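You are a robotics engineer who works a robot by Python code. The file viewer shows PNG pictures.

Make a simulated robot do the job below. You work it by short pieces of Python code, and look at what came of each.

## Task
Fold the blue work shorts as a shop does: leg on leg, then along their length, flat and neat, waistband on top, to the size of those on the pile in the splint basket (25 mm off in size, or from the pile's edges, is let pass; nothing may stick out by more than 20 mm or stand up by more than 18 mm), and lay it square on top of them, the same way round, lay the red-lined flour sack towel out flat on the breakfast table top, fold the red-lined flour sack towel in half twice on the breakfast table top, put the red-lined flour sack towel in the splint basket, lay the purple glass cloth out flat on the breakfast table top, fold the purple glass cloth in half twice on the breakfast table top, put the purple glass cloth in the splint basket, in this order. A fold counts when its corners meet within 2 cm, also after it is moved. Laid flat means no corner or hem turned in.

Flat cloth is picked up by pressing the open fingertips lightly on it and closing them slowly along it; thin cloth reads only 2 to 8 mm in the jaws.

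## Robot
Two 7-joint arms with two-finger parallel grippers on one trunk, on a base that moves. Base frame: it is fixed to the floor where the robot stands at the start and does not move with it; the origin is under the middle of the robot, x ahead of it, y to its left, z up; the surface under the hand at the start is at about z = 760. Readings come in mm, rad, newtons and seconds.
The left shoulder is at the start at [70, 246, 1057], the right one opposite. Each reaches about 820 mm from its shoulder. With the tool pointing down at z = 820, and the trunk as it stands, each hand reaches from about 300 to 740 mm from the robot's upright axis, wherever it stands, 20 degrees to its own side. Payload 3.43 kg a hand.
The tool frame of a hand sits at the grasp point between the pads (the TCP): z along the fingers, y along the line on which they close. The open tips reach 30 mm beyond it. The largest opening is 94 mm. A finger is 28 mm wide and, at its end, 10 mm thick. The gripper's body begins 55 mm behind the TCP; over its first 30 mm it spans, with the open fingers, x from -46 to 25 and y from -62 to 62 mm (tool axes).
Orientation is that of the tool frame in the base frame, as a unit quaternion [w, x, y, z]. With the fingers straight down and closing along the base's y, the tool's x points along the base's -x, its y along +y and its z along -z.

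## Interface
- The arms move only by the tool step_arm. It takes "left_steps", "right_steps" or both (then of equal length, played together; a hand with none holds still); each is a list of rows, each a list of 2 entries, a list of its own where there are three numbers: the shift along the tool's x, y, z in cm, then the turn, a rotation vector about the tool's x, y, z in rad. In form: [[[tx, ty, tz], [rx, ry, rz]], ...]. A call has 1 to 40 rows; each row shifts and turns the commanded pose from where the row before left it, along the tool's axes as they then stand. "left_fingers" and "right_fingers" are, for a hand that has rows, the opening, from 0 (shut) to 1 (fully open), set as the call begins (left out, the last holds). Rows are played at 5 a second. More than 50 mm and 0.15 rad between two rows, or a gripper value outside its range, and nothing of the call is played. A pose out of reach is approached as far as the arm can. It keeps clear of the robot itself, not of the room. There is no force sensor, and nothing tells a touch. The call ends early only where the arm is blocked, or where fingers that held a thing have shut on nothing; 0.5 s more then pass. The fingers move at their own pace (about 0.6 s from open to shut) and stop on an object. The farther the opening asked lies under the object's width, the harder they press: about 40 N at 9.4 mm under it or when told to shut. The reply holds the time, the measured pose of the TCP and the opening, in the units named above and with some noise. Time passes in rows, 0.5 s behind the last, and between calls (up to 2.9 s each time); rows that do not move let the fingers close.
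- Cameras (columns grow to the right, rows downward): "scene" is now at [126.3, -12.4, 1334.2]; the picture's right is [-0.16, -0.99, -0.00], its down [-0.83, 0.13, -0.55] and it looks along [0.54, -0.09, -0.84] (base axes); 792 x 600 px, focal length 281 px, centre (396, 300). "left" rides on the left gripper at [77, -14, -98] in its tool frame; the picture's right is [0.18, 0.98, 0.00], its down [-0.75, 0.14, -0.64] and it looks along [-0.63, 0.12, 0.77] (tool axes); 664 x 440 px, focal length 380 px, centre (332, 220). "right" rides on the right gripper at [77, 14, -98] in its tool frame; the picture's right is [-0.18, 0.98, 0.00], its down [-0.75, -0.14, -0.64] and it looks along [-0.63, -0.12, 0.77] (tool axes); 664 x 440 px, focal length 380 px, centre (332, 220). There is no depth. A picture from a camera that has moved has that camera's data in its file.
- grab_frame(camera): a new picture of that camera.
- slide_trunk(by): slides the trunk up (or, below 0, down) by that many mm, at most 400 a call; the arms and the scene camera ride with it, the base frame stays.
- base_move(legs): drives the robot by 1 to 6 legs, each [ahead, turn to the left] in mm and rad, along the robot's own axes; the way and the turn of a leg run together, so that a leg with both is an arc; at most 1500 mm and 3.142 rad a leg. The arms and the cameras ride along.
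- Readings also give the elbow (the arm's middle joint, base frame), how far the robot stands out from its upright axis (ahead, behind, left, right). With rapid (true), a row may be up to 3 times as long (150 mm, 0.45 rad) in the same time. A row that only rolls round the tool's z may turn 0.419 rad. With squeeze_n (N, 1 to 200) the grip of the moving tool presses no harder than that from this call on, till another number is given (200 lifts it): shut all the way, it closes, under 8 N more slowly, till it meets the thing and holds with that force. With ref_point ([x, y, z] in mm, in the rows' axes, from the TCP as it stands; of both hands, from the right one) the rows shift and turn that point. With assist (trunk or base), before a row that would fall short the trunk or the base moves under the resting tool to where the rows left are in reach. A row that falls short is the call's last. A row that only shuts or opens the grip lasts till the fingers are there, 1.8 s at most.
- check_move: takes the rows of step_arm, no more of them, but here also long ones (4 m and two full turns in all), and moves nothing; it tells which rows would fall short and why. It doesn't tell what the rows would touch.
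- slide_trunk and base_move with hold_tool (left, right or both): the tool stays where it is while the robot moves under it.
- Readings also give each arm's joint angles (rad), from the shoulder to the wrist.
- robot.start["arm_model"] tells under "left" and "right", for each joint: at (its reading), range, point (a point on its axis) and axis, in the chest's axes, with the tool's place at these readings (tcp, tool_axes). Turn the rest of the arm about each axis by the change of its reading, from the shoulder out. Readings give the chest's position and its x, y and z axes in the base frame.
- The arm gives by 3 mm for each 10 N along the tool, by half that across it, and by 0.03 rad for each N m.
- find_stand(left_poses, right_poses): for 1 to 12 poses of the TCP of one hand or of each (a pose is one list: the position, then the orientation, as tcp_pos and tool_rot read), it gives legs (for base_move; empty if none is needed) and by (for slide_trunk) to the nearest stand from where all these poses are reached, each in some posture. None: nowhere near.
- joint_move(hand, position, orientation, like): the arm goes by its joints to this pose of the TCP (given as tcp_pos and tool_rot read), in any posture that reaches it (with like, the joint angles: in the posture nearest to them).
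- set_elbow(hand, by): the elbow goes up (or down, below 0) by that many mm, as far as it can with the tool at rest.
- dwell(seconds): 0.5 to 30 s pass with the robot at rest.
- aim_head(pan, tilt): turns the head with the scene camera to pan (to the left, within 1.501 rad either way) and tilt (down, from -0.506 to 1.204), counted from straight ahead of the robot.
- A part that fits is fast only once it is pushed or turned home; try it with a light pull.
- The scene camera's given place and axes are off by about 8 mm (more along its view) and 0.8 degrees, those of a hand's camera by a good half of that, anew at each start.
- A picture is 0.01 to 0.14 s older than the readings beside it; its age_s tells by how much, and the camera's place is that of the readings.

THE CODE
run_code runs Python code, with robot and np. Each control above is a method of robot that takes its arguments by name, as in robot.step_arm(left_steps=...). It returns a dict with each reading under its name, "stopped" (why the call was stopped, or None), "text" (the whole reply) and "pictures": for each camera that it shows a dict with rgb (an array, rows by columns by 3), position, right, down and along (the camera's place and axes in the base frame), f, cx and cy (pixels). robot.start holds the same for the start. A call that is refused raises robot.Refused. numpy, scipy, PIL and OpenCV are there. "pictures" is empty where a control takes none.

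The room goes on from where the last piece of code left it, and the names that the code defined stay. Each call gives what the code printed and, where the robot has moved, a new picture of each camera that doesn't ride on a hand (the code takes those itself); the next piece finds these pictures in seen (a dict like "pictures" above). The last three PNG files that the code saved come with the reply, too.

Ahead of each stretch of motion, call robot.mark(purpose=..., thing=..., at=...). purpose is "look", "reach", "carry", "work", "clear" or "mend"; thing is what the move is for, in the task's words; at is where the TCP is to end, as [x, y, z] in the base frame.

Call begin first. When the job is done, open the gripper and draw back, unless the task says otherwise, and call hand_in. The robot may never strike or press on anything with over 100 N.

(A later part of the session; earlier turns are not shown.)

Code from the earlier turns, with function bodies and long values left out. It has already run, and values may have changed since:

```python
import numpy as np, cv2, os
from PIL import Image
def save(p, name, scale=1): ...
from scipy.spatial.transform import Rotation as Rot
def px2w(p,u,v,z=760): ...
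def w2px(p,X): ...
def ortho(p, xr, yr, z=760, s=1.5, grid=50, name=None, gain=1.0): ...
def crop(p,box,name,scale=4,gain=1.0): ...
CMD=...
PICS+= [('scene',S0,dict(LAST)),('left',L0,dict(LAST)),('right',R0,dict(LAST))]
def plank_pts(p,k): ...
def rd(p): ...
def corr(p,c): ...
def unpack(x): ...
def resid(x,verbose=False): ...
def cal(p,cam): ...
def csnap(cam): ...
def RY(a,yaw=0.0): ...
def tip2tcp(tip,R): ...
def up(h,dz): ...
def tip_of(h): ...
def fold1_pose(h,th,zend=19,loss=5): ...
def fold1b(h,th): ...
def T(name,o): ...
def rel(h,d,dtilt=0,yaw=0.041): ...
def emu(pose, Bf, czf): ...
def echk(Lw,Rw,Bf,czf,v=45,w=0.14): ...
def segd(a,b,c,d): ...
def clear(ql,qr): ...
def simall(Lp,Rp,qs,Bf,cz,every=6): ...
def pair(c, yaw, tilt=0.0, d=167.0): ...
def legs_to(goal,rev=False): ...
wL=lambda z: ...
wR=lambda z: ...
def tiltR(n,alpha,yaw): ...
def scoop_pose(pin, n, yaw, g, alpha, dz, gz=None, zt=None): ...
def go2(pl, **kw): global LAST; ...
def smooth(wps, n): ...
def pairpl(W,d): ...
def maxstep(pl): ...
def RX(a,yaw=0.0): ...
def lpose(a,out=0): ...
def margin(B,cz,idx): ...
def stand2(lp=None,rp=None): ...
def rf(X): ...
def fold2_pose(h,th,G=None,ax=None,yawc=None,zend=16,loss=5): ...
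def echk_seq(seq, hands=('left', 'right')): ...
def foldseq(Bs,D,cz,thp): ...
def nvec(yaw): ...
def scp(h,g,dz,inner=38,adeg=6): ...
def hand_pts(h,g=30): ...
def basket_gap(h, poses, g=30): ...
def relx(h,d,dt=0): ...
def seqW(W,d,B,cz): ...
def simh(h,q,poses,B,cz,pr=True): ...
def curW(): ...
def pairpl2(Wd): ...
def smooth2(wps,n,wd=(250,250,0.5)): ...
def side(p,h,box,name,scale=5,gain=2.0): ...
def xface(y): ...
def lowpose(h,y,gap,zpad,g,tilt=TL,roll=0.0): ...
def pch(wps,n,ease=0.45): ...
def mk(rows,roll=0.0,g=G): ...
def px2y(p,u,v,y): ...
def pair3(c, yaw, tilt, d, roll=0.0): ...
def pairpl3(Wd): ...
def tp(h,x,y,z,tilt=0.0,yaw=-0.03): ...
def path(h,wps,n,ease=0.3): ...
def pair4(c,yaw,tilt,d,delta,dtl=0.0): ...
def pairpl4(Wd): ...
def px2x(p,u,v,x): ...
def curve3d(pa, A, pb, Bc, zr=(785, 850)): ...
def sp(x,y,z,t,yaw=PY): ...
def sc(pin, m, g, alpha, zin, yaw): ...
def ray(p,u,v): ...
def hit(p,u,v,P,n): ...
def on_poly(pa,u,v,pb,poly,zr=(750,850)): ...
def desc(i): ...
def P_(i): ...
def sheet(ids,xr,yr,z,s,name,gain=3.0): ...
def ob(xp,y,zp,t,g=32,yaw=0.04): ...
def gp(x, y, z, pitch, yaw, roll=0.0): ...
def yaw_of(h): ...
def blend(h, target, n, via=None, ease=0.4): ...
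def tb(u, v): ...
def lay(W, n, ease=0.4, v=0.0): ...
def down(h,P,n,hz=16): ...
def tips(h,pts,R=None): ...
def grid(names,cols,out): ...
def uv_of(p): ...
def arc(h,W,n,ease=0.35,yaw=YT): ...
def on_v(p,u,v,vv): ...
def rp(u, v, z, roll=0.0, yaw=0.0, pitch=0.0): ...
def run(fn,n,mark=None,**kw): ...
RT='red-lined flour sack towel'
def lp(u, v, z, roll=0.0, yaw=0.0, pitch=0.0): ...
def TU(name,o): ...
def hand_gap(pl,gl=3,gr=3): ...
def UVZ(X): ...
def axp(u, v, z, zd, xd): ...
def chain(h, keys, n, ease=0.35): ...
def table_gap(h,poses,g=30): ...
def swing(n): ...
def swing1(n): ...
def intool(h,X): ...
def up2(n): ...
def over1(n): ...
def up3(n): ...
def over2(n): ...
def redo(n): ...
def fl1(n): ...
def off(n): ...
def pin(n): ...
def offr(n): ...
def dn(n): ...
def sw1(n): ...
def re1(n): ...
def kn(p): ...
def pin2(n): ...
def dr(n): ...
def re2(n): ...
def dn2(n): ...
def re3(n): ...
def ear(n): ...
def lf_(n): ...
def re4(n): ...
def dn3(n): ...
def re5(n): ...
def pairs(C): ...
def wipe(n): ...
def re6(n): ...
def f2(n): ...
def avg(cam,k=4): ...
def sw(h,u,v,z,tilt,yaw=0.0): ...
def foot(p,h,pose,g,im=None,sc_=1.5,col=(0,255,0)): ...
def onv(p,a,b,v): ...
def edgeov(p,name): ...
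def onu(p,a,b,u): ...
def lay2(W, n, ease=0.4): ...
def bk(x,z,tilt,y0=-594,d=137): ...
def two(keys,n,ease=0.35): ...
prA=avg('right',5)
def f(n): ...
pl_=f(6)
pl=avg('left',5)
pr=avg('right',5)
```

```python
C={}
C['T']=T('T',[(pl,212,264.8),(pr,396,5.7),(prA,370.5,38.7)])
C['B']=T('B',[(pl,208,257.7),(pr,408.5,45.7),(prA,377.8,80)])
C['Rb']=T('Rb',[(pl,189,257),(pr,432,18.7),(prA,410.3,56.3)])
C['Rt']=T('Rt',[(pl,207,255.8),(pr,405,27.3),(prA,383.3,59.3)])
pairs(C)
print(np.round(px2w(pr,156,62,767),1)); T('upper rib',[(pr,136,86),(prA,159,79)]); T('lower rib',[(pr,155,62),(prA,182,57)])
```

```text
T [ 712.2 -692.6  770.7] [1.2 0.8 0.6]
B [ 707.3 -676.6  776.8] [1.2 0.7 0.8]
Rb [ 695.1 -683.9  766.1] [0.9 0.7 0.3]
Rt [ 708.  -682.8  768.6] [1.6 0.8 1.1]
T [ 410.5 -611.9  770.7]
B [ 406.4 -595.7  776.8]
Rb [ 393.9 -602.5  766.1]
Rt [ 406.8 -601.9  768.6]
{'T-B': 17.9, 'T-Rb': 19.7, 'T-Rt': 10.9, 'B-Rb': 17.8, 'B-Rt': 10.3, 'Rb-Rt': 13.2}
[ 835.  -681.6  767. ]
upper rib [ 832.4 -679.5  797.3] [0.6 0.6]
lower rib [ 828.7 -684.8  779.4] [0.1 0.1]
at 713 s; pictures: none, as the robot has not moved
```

```python
for nm,(a,b) in dict(Tstripe=(352,14),T2=(310,22),T3=(265,35),T4=(235,41)).items(): print(nm,np.round(px2w(pr,a,b,770),1))
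print(T('Tstripe far',[(pr,352,14),(prA,333,39.5)]),T('T mid stripe',[(pr,264,35),(prA,261,45.5)]))
for nm,(a,b) in dict(B1=(337,52),B2=(280,58),B3=(222,64)).items(): print(nm,np.round(px2w(pr,a,b,773),1))
for nm,(a,b) in dict(Rb1=(431,60),Rb2=(427,120),Rt1=(408,70),Rt2=(407,120)).items(): print(nm,np.round(px2w(pr,a,b,766.5),1))
def two_tip(near,far,z):
    near=np.array(near,float); far=np.array(far,float); d=far-near; s=np.linalg.norm(d); yaw=np.arctan2(d[1],d[0])
    return tp('right',*((near+far)/2),z,0,yaw),s-8.5,yaw
pose,g,yw=two_tip((696,-686),(741,-701),767); print(g,yw)
Image.fromarray(foot(pr,'right',pose,g,sc_=3)[:500,700:1500]).save('a.png')
```

```text
Tstripe [ 731.6 -691.5  770. ]
T2 [ 751.6 -690.6  770. ]
T3 [ 774.2 -687.8  770. ]
T4 [ 789.6 -687.   770. ]
Tstripe far [ 731.7 -691.7  769.4] [0.4 0.4]
T mid stripe [ 774.5 -688.8  771.4] [0.6 0.6]
[ 731.66816747 -691.69479826  769.38926953] [ 774.47483618 -688.75633193  771.39937629]
B1 [ 740.4 -676.5  773. ]
B2 [ 768.7 -677.2  773. ]
B3 [ 798.5 -678.   773. ]
Rb1 [ 694.5 -665.   766.5]
Rb2 [ 695.8 -632.7  766.5]
Rt1 [ 705.9 -661.5  766.5]
Rt2 [ 706.8 -634.   766.5]
38.93416490252569 -0.3217505543966422
at 713 s; pictures: a.png
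```

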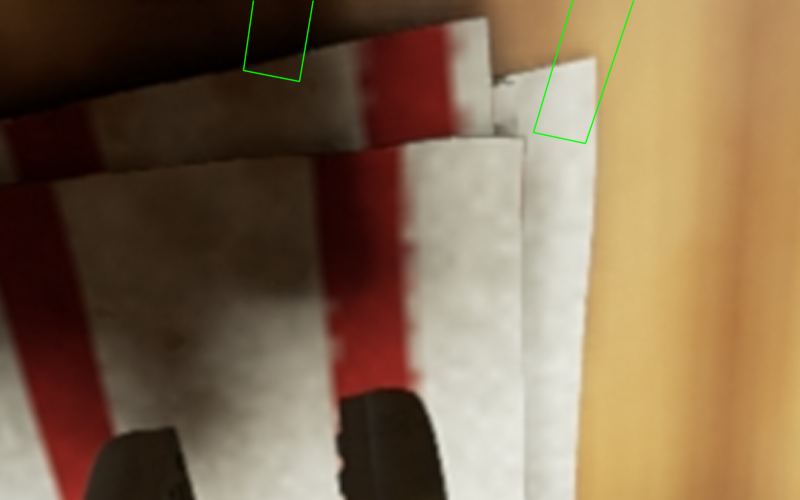

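```python
pose,g,yw=two_tip((692.5,-689),(737,-701),786); print(g,yw)
def f(n):
    return {'right':blend('right',pose,n),'left':blend('left',tp('left',735,-520,882,-0.45,0.048),n)}
def f(n): return {'right':blend('right',pose,n)}
pl_=f(6); print([basket_gap(h,pl_[h],g) for h in pl_])
r=run(f,6,('reach',RT,'right'),rf=g/94)
pr=avg('right',4); pl=avg('left',4)
pose2,_,_=two_tip((692.5,-689),(737,-701),767)
Image.fromarray(foot(pr,'right',(pose2[0]+np.array(r['right_tcp_pos'])-CMD['right'][0],pose2[1]),r['right_gripper_width'],sc_=3)[100:800,500:1500]).save('a.png'); save(pl,'l.png',1.5)
```

```text
37.58958667638494 -0.2633976325455006
[(np.float64(53.0), np.float64(786.0))]
6 rows {'right': (15.4, 0.063)}
t 714.5 stopped None base [110.2, -591.8, 0.061] chest z 1152
 left [ 721.1 -525.6  907.5] err [-0.9  0.   0.5] rot err 0.006 w 19.0 j [1.07 0.24 2.04 1.4  0.08 1.83 1.93] elbow [418.0, -281.0, 1024.0]
 right [ 714.6 -695.2  815.8] err [-0.1 -0.2 -0.2] rot err 0.003 w 37.4 j [ 1.48  0.39  1.25  1.13 -1.08 -1.45 -0.09] elbow [473.0, -899.0, 1118.0]
at 715 s; pictures: scene, a.png, l.png
```

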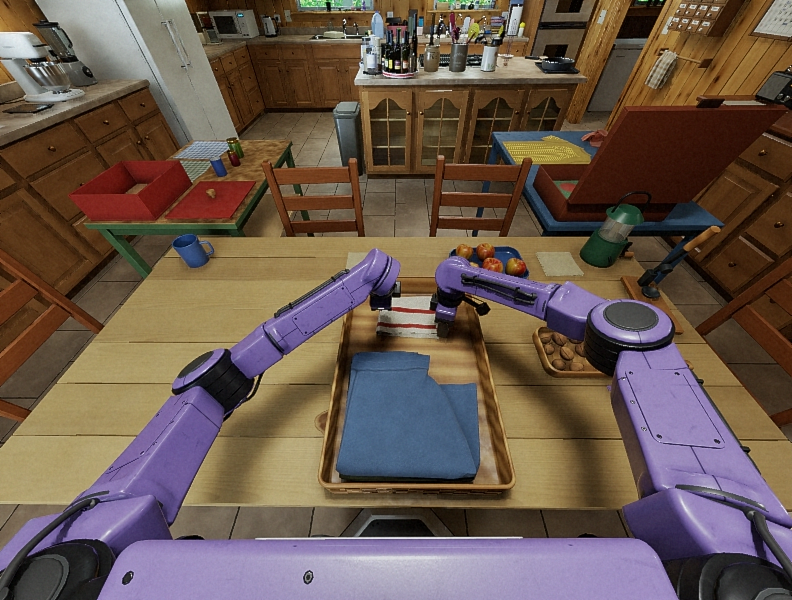

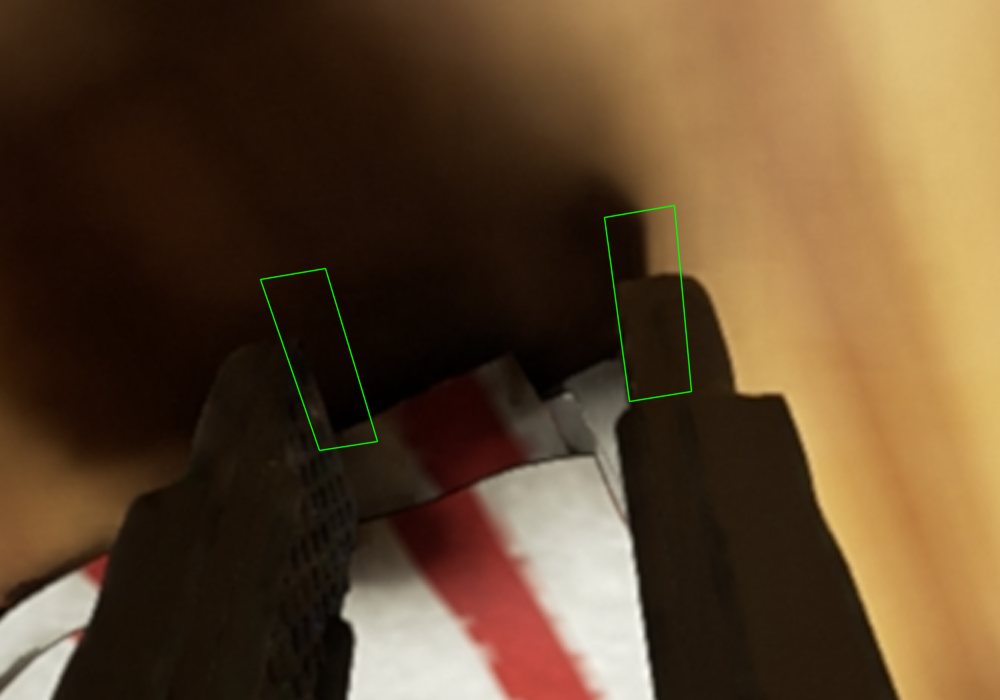

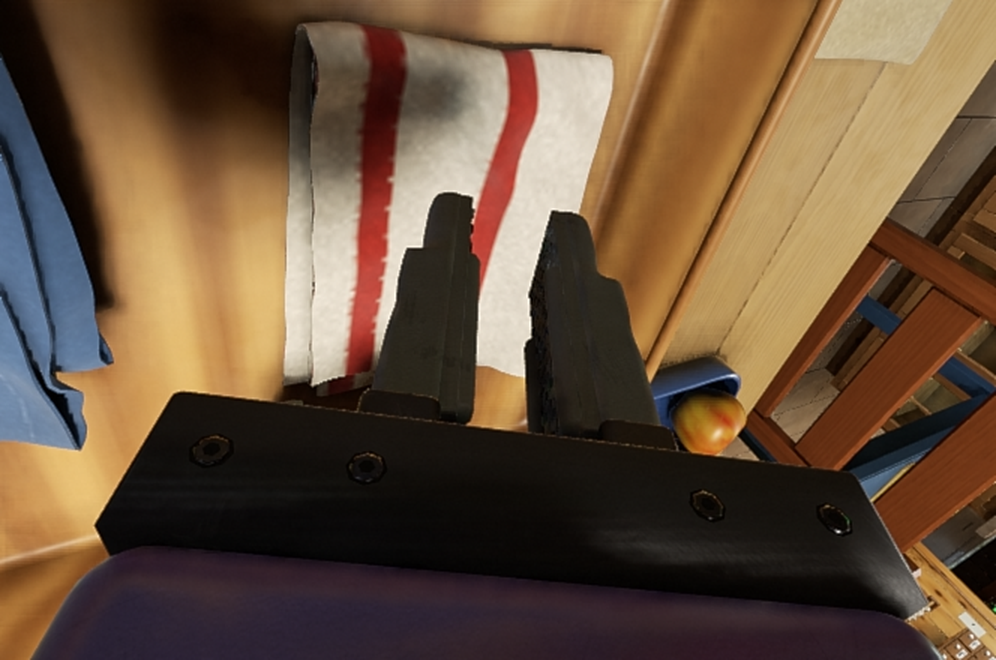

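```python
pose,g,yw=two_tip((693,-687.8),(737.4,-699.8),763.5)
pm,_,_=two_tip((693,-687.8),(737.4,-699.8),772)
r=run(lambda n:{'right':chain('right',[(0.5,pm),(1,pose)],n)},4,('work',RT,'right'))
pr=avg('right',4); pl=avg('left',4)
crop(pr,(160,60,480,260),'a.png',3,1.6); crop(pl,(150,200,300,290),'b.png',6,1.4)
```

```text
4 rows {'right': (7.3, 0.0)}
t 715.7 stopped None base [110.2, -591.8, 0.059] chest z 1152
 left [ 719.7 -525.7  908.4] err [-2.3 -0.1  1.4] rot err 0.006 w 19.0 j [1.07 0.24 2.04 1.4  0.08 1.83 1.93] elbow [418.0, -281.0, 1025.0]
 right [ 714.7 -693.2  797.5] err [-0.5  0.6  4. ] rot err 0.006 w 37.1 j [ 1.45  0.36  1.24  1.08 -1.1  -1.41 -0.12] elbow [473.0, -892.0, 1109.0]
at 716 s; pictures: scene, a.png, b.png
```

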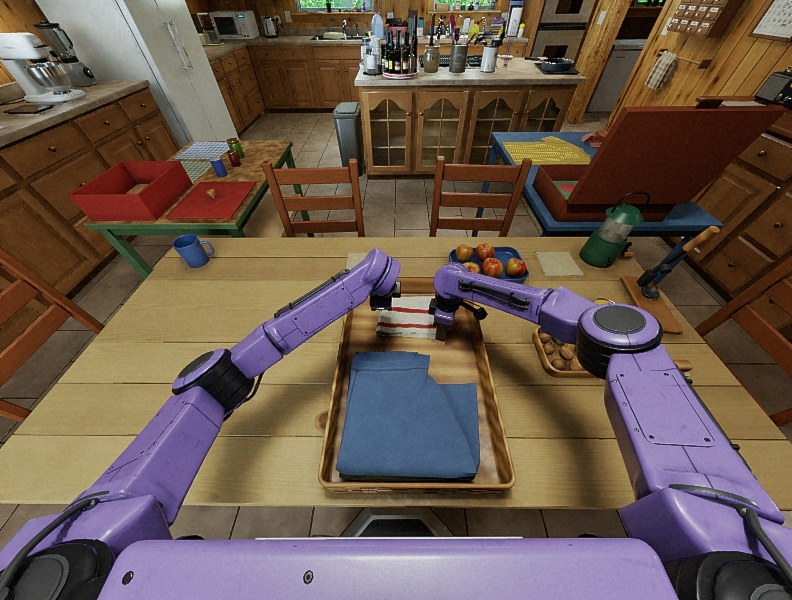

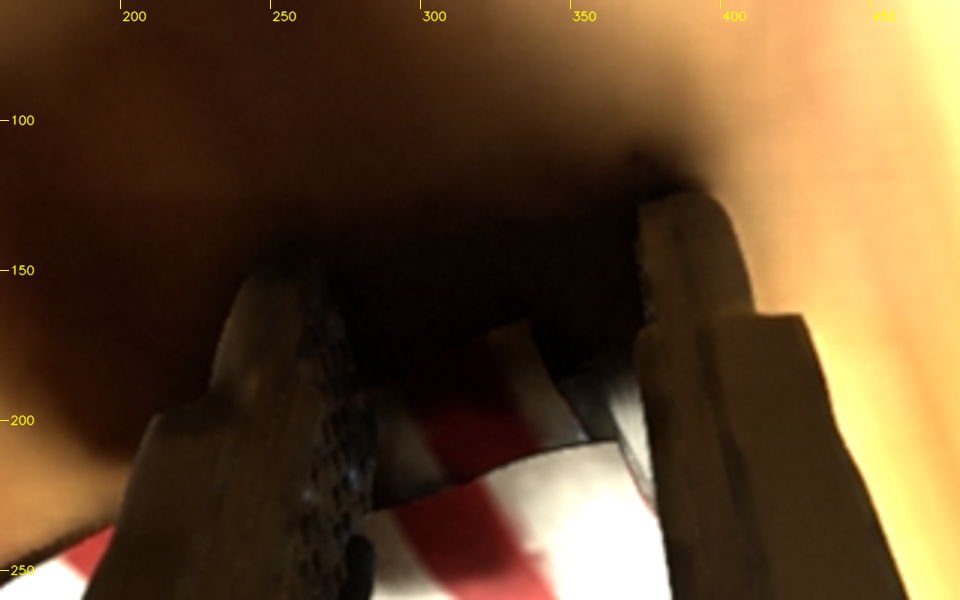

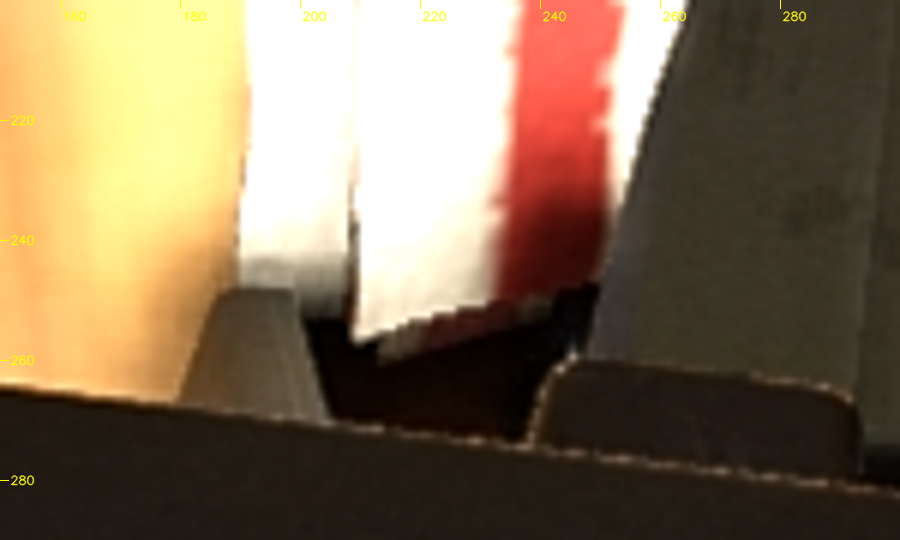

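```python
pm,_,_=two_tip((693,-687.8),(737.4,-699.8),765)
r=run(lambda n:{'right':chain('right',[(0.4,pm),(1,pm)],n,0)},3,('work',RT,'right'),rf=28/94)
pr=avg('right',4); pl=avg('left',4)
crop(pr,(130,60,480,280),'a.png',3,1.6); crop(pl,(150,180,300,290),'b.png',6,1.1)
```

```text
3 rows {'right': (1.4, 0.0)}
t 716.5 stopped None base [110.3, -591.8, 0.061] chest z 1152
 left [ 720.4 -525.6  907.9] err [-1.6  0.   0.9] rot err 0.006 w 19.0 j [1.07 0.24 2.04 1.4  0.08 1.83 1.93] elbow [418.0, -281.0, 1024.0]
 right [ 715.4 -693.4  797.7] err [0.2 0.4 2.7] rot err 0.007 w 27.2 j [ 1.46  0.36  1.24  1.09 -1.1  -1.4  -0.12] elbow [473.0, -892.0, 1110.0]
at 717 s; pictures: scene, a.png, b.png
```

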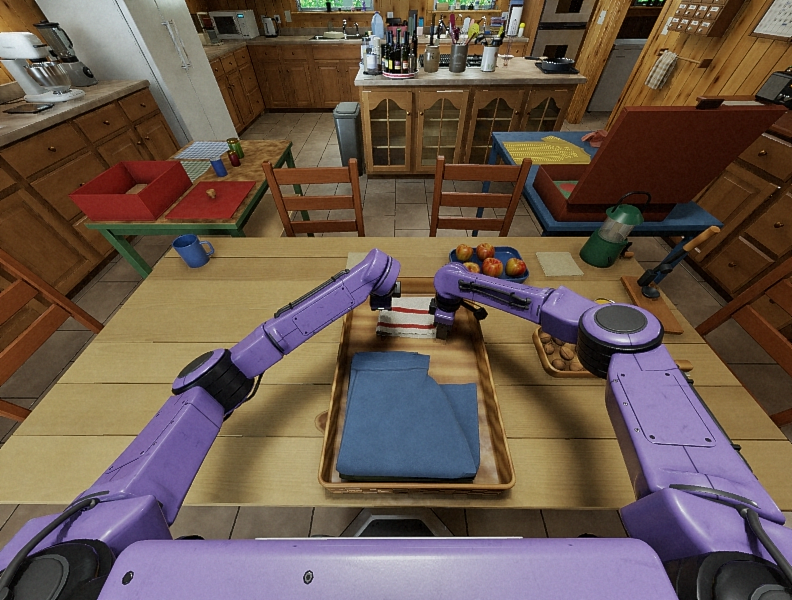

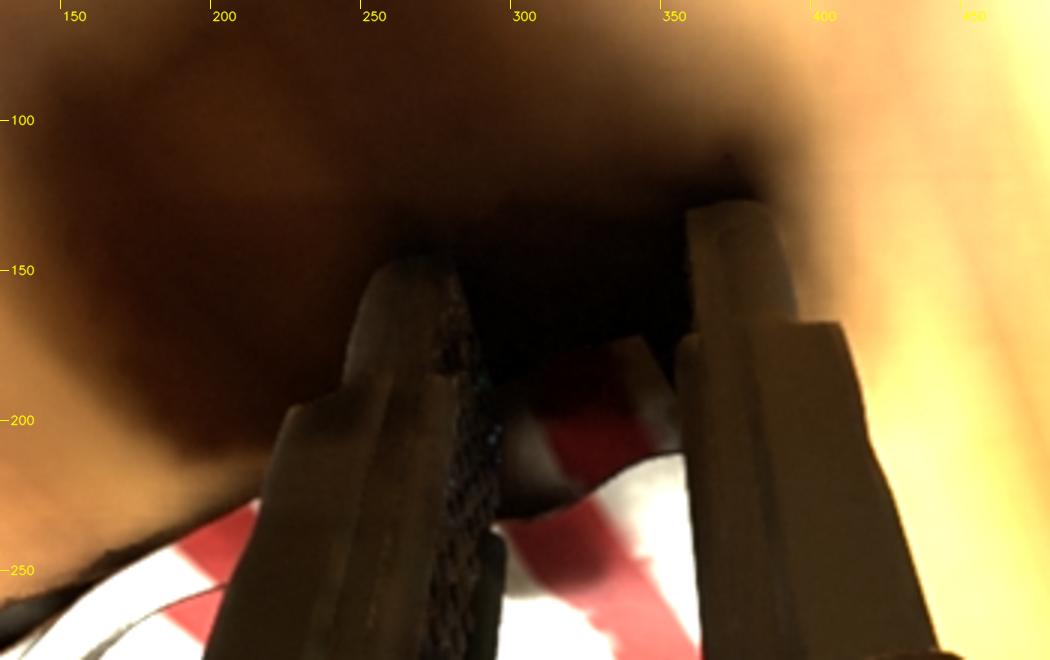

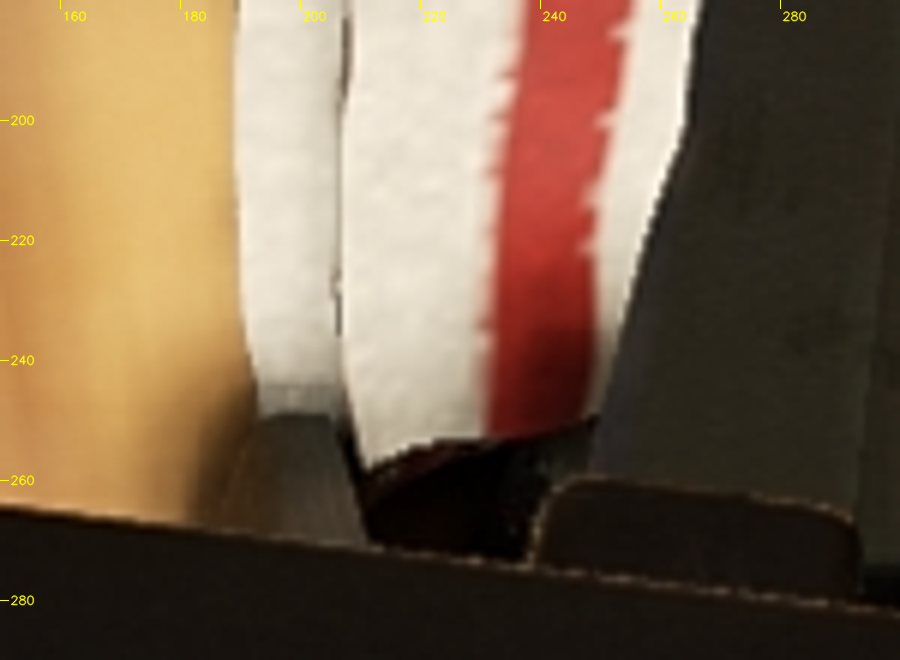

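```python
pm,_,_=two_tip((692,-688.5),(736.4,-700.5),785)
r=run(lambda n:{'right':chain('right',[(0.4,pm),(1,tp('right',722,-668,830,-0.05,0.0))],n)},7,('clear',RT,'right'))
pr=avg('right',5); pl=avg('left',5)
save(pr,'r.png',1.5); crop(pl,(175,225,245,275),'a.png',14,1.0); crop(pr,(320,10,430,110),'b.png',9,1.3)
```

```text
7 rows {'right': (14.5, 0.076)}
t 718.4 stopped None base [110.2, -591.8, 0.061] chest z 1152
 left [ 720.9 -525.5  907.5] err [-1.1  0.1  0.5] rot err 0.006 w 19.0 j [1.07 0.24 2.04 1.4  0.08 1.83 1.93] elbow [418.0, -281.0, 1025.0]
 right [ 719.6 -667.5  859.7] err [-0.9  0.5 -0.3] rot err 0.002 w 27.2 j [ 1.55  0.36  1.28  1.17 -1.08 -1.5  -0.27] elbow [476.0, -892.0, 1138.0]
at 718 s; pictures: scene, r.png, a.png, b.png
```

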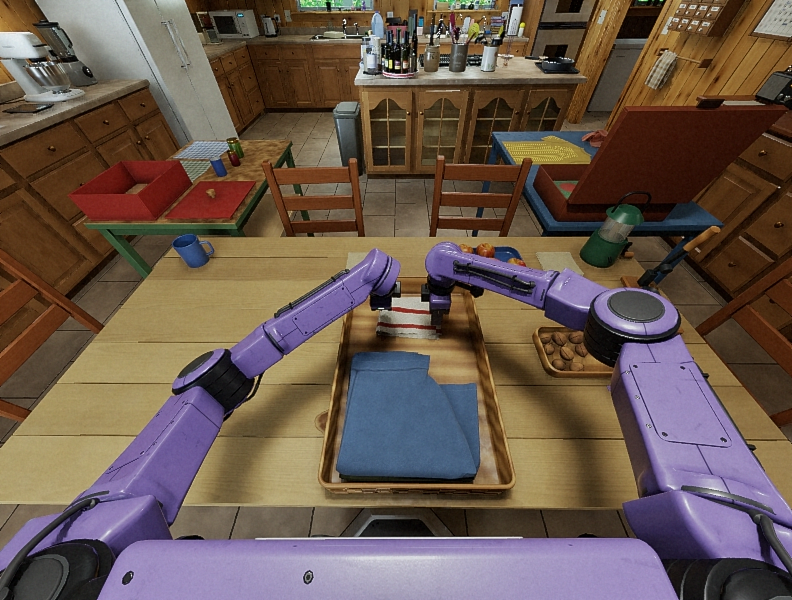

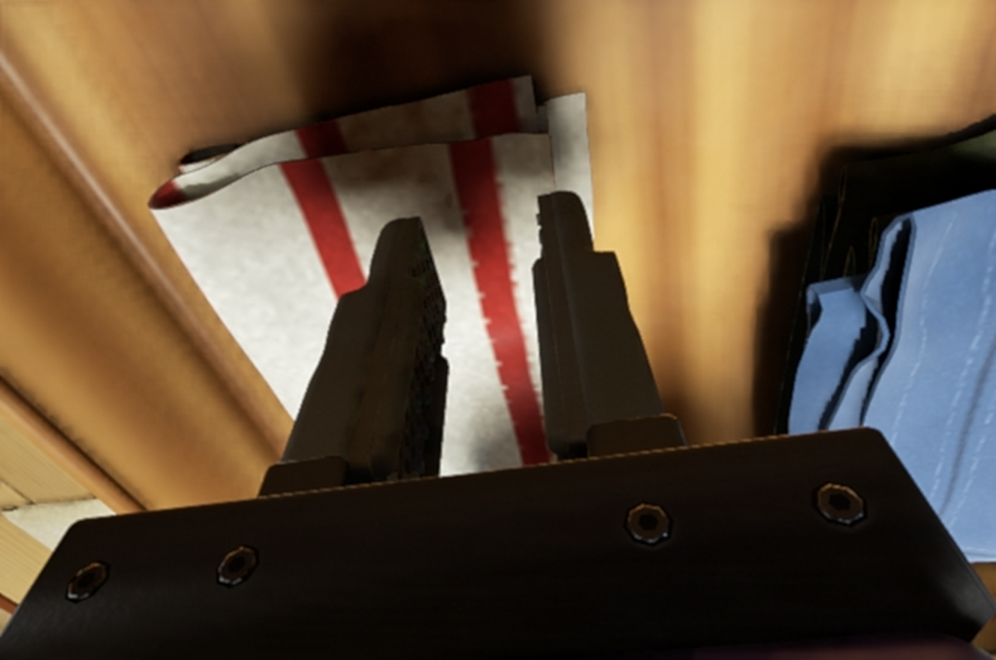

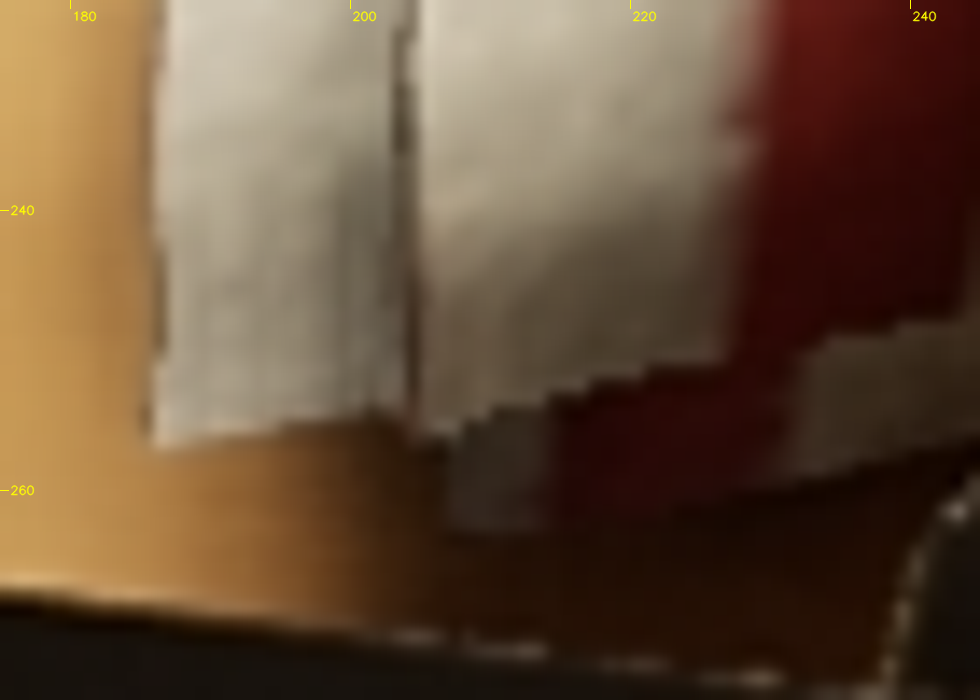

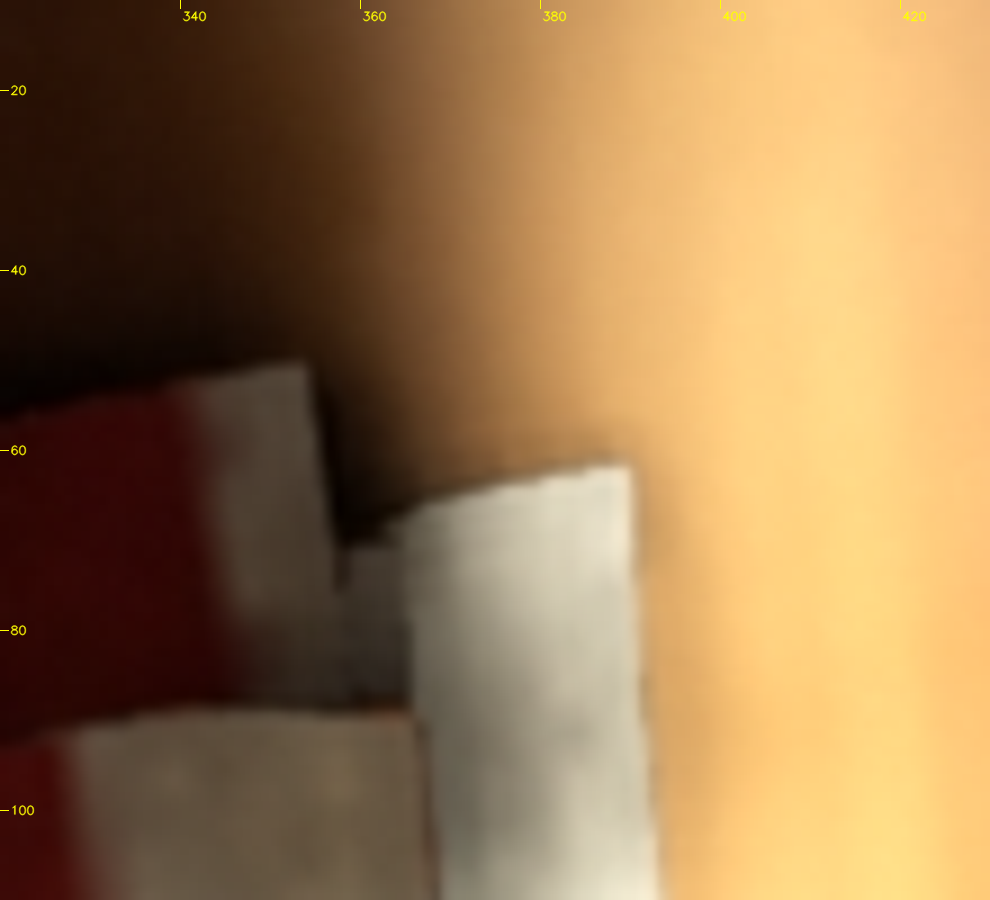

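```python
C={}
C['T']=T('T',[(pl,207,263),(pr,354,50.2)])
C['B']=T('B',[(pl,204.7,256.7),(pr,366,89)])
C['Rb']=T('Rb',[(pl,185.8,256.9),(pr,390.3,61.5)])
C['Rt']=T('Rt',[(pl,203.7,254.8),(pr,364.6,70.5)])
pairs(C)
```

```text
T [ 708.8 -691.1  769.1] [1.2 1.2]
B [ 705.3 -675.3  776.4] [1. 1.]
Rb [ 692.7 -682.6  766.6] [1. 1.]
Rt [ 705.6 -681.1  768.7] [1.6 1.6]
T [ 407.2 -610.3  769.1]
B [ 404.4 -594.3  776.4]
Rb [ 391.6 -601.   766.6]
Rt [ 404.5 -600.1  768.7]
{'T-B': 17.8, 'T-Rb': 18.3, 'T-Rt': 10.5, 'B-Rb': 17.5, 'B-Rt': 9.6, 'Rb-Rt': 13.1}
at 718 s; pictures: none, as the robot has not moved
```

```python
sc_list=[(i,q) for i,q in enumerate(PICS) if q[0]=='scene']
out=[]
for i,q in sc_list:
    p=cal(q[1],'scene'); X=np.array([[x,y,775] for x in (380,560) for y in (-1090,-1350)]); uv,zz=w2px(p,X)
    if (zz>0).all() and (uv[:,0]<790).all() and (uv[:,1]<598).all() and (uv>0).all():
        out.append((i,round(q[2]['time']),np.round(p['position']).tolist(),round(float(np.ptp(uv[:,0])*np.ptp(uv[:,1])))))
last=None
for o in out:
    if last is None or np.linalg.norm(np.array(o[2])-last)>15: print(o)
    last=np.array(o[2])
```

```text
(3, 2, [97.0, -66.0, 1364.0], 2434)
(4, 8, [370.0, -198.0, 1364.0], 5317)
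(149, 285, [146.0, -607.0, 1554.0], 9643)
(174, 333, [146.0, -607.0, 1453.0], 11864)
(217, 430, [138.0, -650.0, 1455.0], 8028)
(512, 702, [236.0, -591.0, 1455.0], 15592)
at 718 s; pictures: none, as the robot has not moved
```

```python
def savg(i0,i1):
    P=[cal(q[1],'scene') for q in PICS[i0:i1] if q[0]=='scene']; P=[p for p in P if np.linalg.norm(np.array(p['position'])-P[0]['position'])<0.5]
    p=dict(P[0]); p['rgb']=np.mean([np.asarray(q['rgb']).astype(float) for q in P],0); return p
for nm,(a,b) in dict(a=(4,5),b=(149,150),c=(512,518)).items():
    ortho(savg(a,b),(280,680),(-1480,-1000),z=770,s=2,name=nm+'.png',gain=1.3)
```

```text
at 718 s; pictures: a.png, b.png, c.png
```

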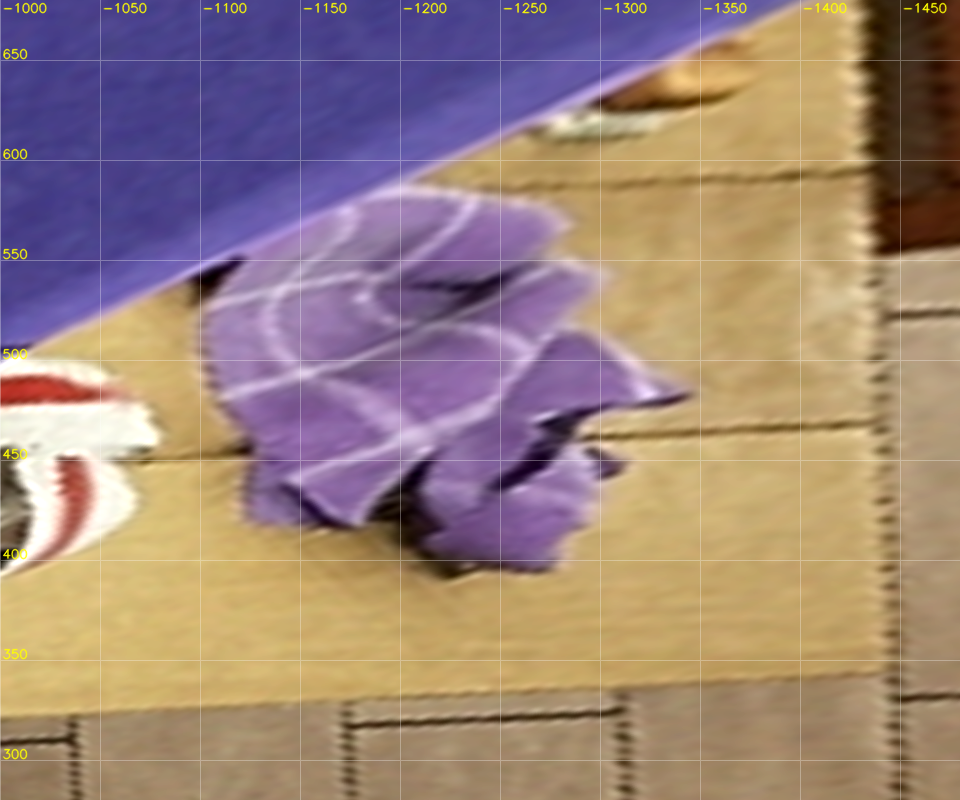

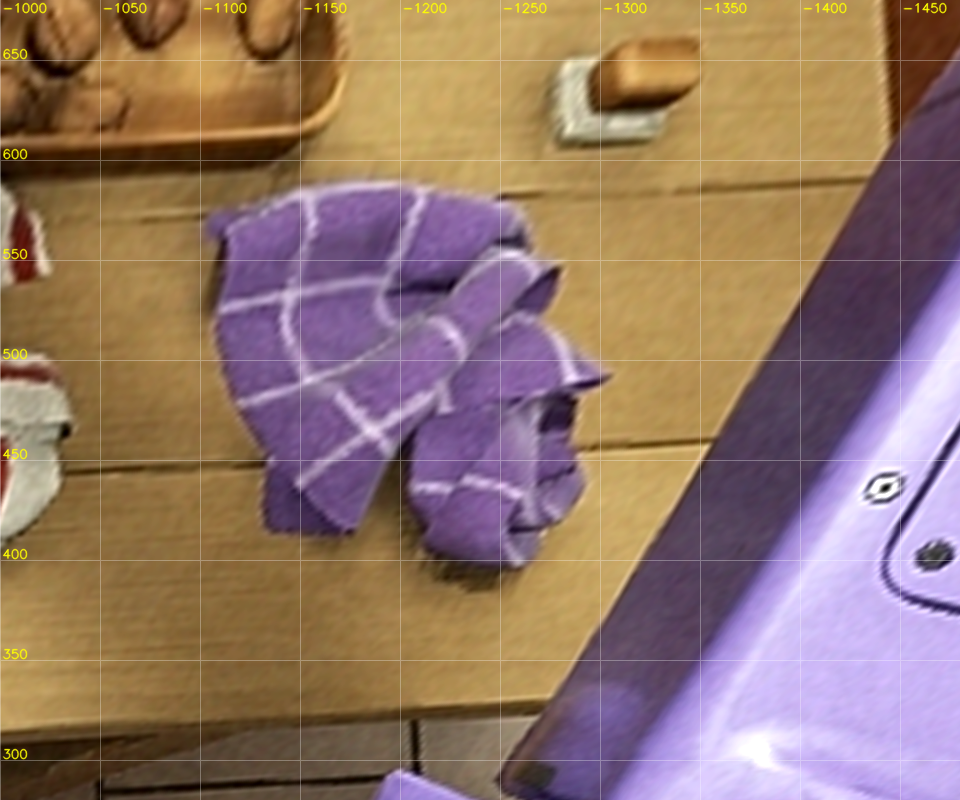

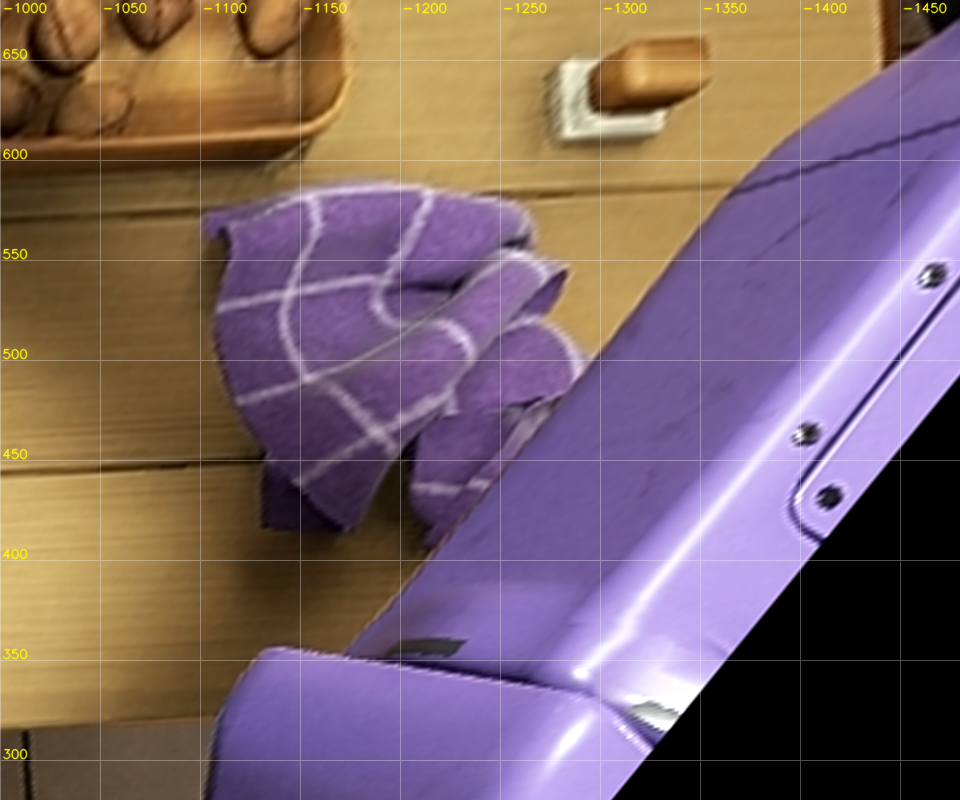

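```python
PC='purple glass cloth'
def gen(x,y,z,zd,xd):
    zd=np.array(zd,float); zd/=np.linalg.norm(zd); xd=np.array(xd,float); xd-=zd*(xd@zd); xd/=np.linalg.norm(xd)
    return tip2tcp((x,y,z),Rot.from_matrix(np.stack([xd,np.cross(zd,xd),zd],1)))
tgt=gen(485,-1285,935,(0.15,-0.27,-1),(0,-1,0))
def f(n):
    return {'right':blend('right',tgt,n,via=[(0.22,690,-730,915),(0.55,590,-980,945)]),
            'left':blend('left',tp('left',620,-450,985,-0.3,0.048),n)}
pl_=f(20); print(hand_gap(pl_,60,94).min(),[basket_gap(h,pl_[h],94) for h in pl_],maxstep(pl_))
r=run(f,20,('reach',PC,'right'),rf=1.0)
pr=avg('right',4); ps=avg('scene',4); save(pr,'r.png',1.8)
```

```text
53.0 [(np.float64(74.6), np.float64(843.2)), (np.float64(74.9), np.float64(859.7))] {'right': (np.float64(56.5), np.float64(0.017)), 'left': (np.float64(10.5), np.float64(0.009))}
24 rows {'right': (47.5, 0.014), 'left': (8.7, 0.008)}
t 723.9 stopped None base [110.2, -591.8, 0.061] chest z 1152
 left [ 610.9 -450.2 1014.5] err [-0.2  0.2  0.8] rot err 0.006 w 19.0 j [1.23 0.62 2.08 1.91 0.28 2.28 1.84] elbow [396.0, -180.0, 1081.0]
 right [  479.7 -1276.8   964.4] err [-1.   0.5  0.7] rot err 0.007 w 93.8 j [ 2.01  1.95  1.27  1.62 -1.38 -1.8  -1.25] elbow [139.0, -1115.0, 1110.0]
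at 724 s; pictures: scene, r.png
```

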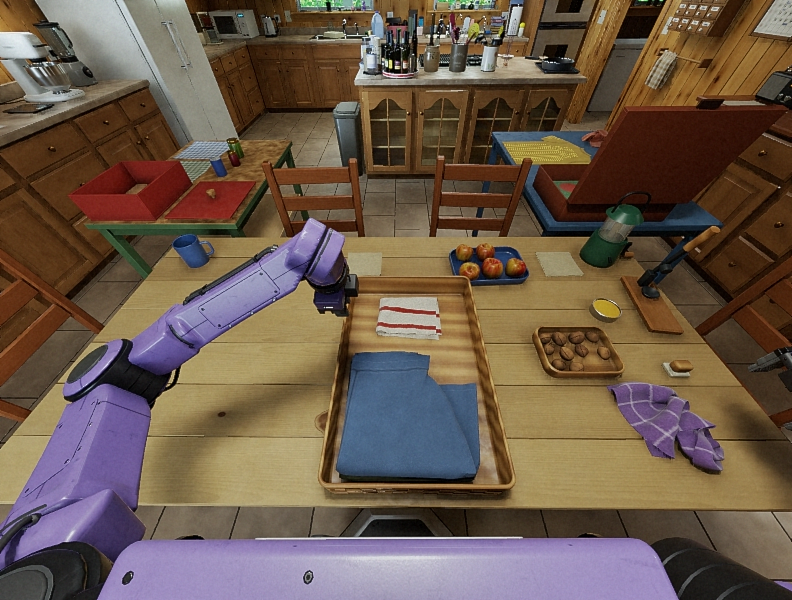

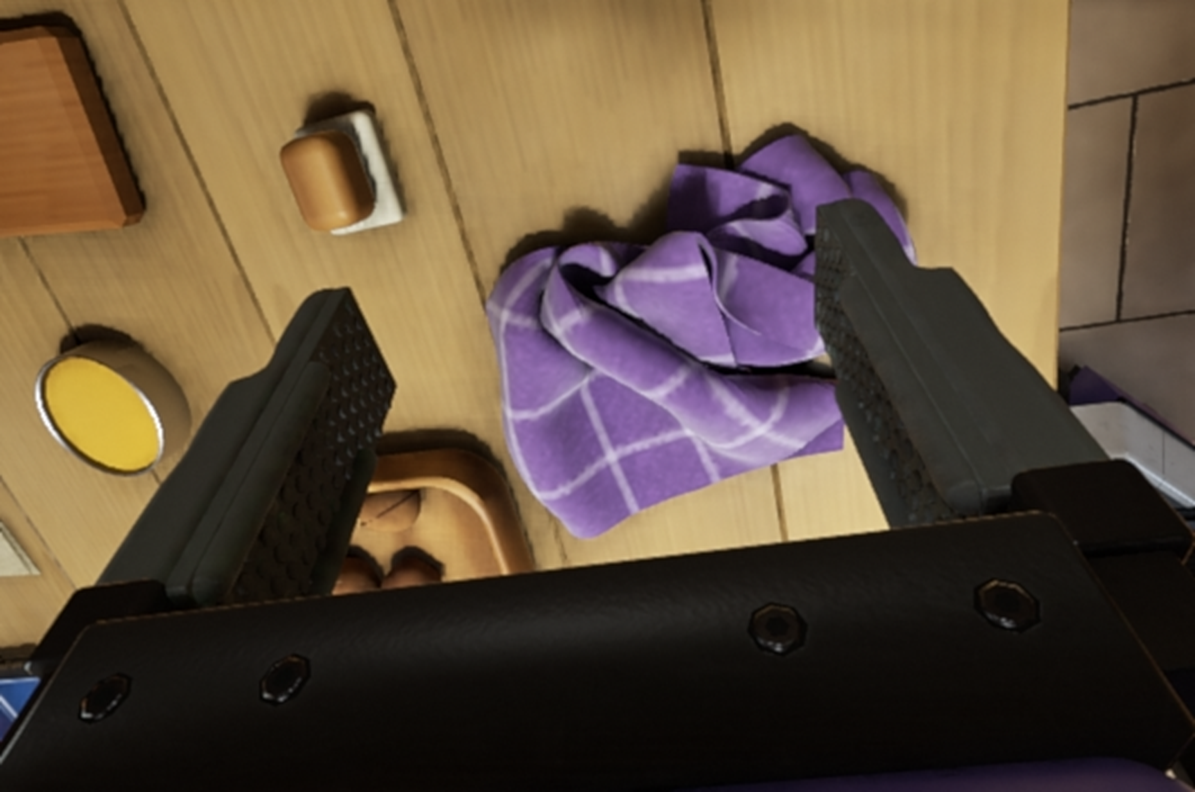

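```python
pr=avg('right',6); ps=avg('scene',10)
crop(pr,(260,60,520,310),'a.png',4,1.15); crop(ps,(600,372,735,482),'b.png',8,1.3)
p149=savg(149,150); crop(p149,(*np.round(w2px(p149,[620,-1080,760])[0]).astype(int)-[10,10],*np.round(w2px(p149,[370,-1330,790])[0]).astype(int)+[10,10]),'c.png',7,1.3)
```

```text
at 724 s; pictures: a.png, b.png, c.png
```

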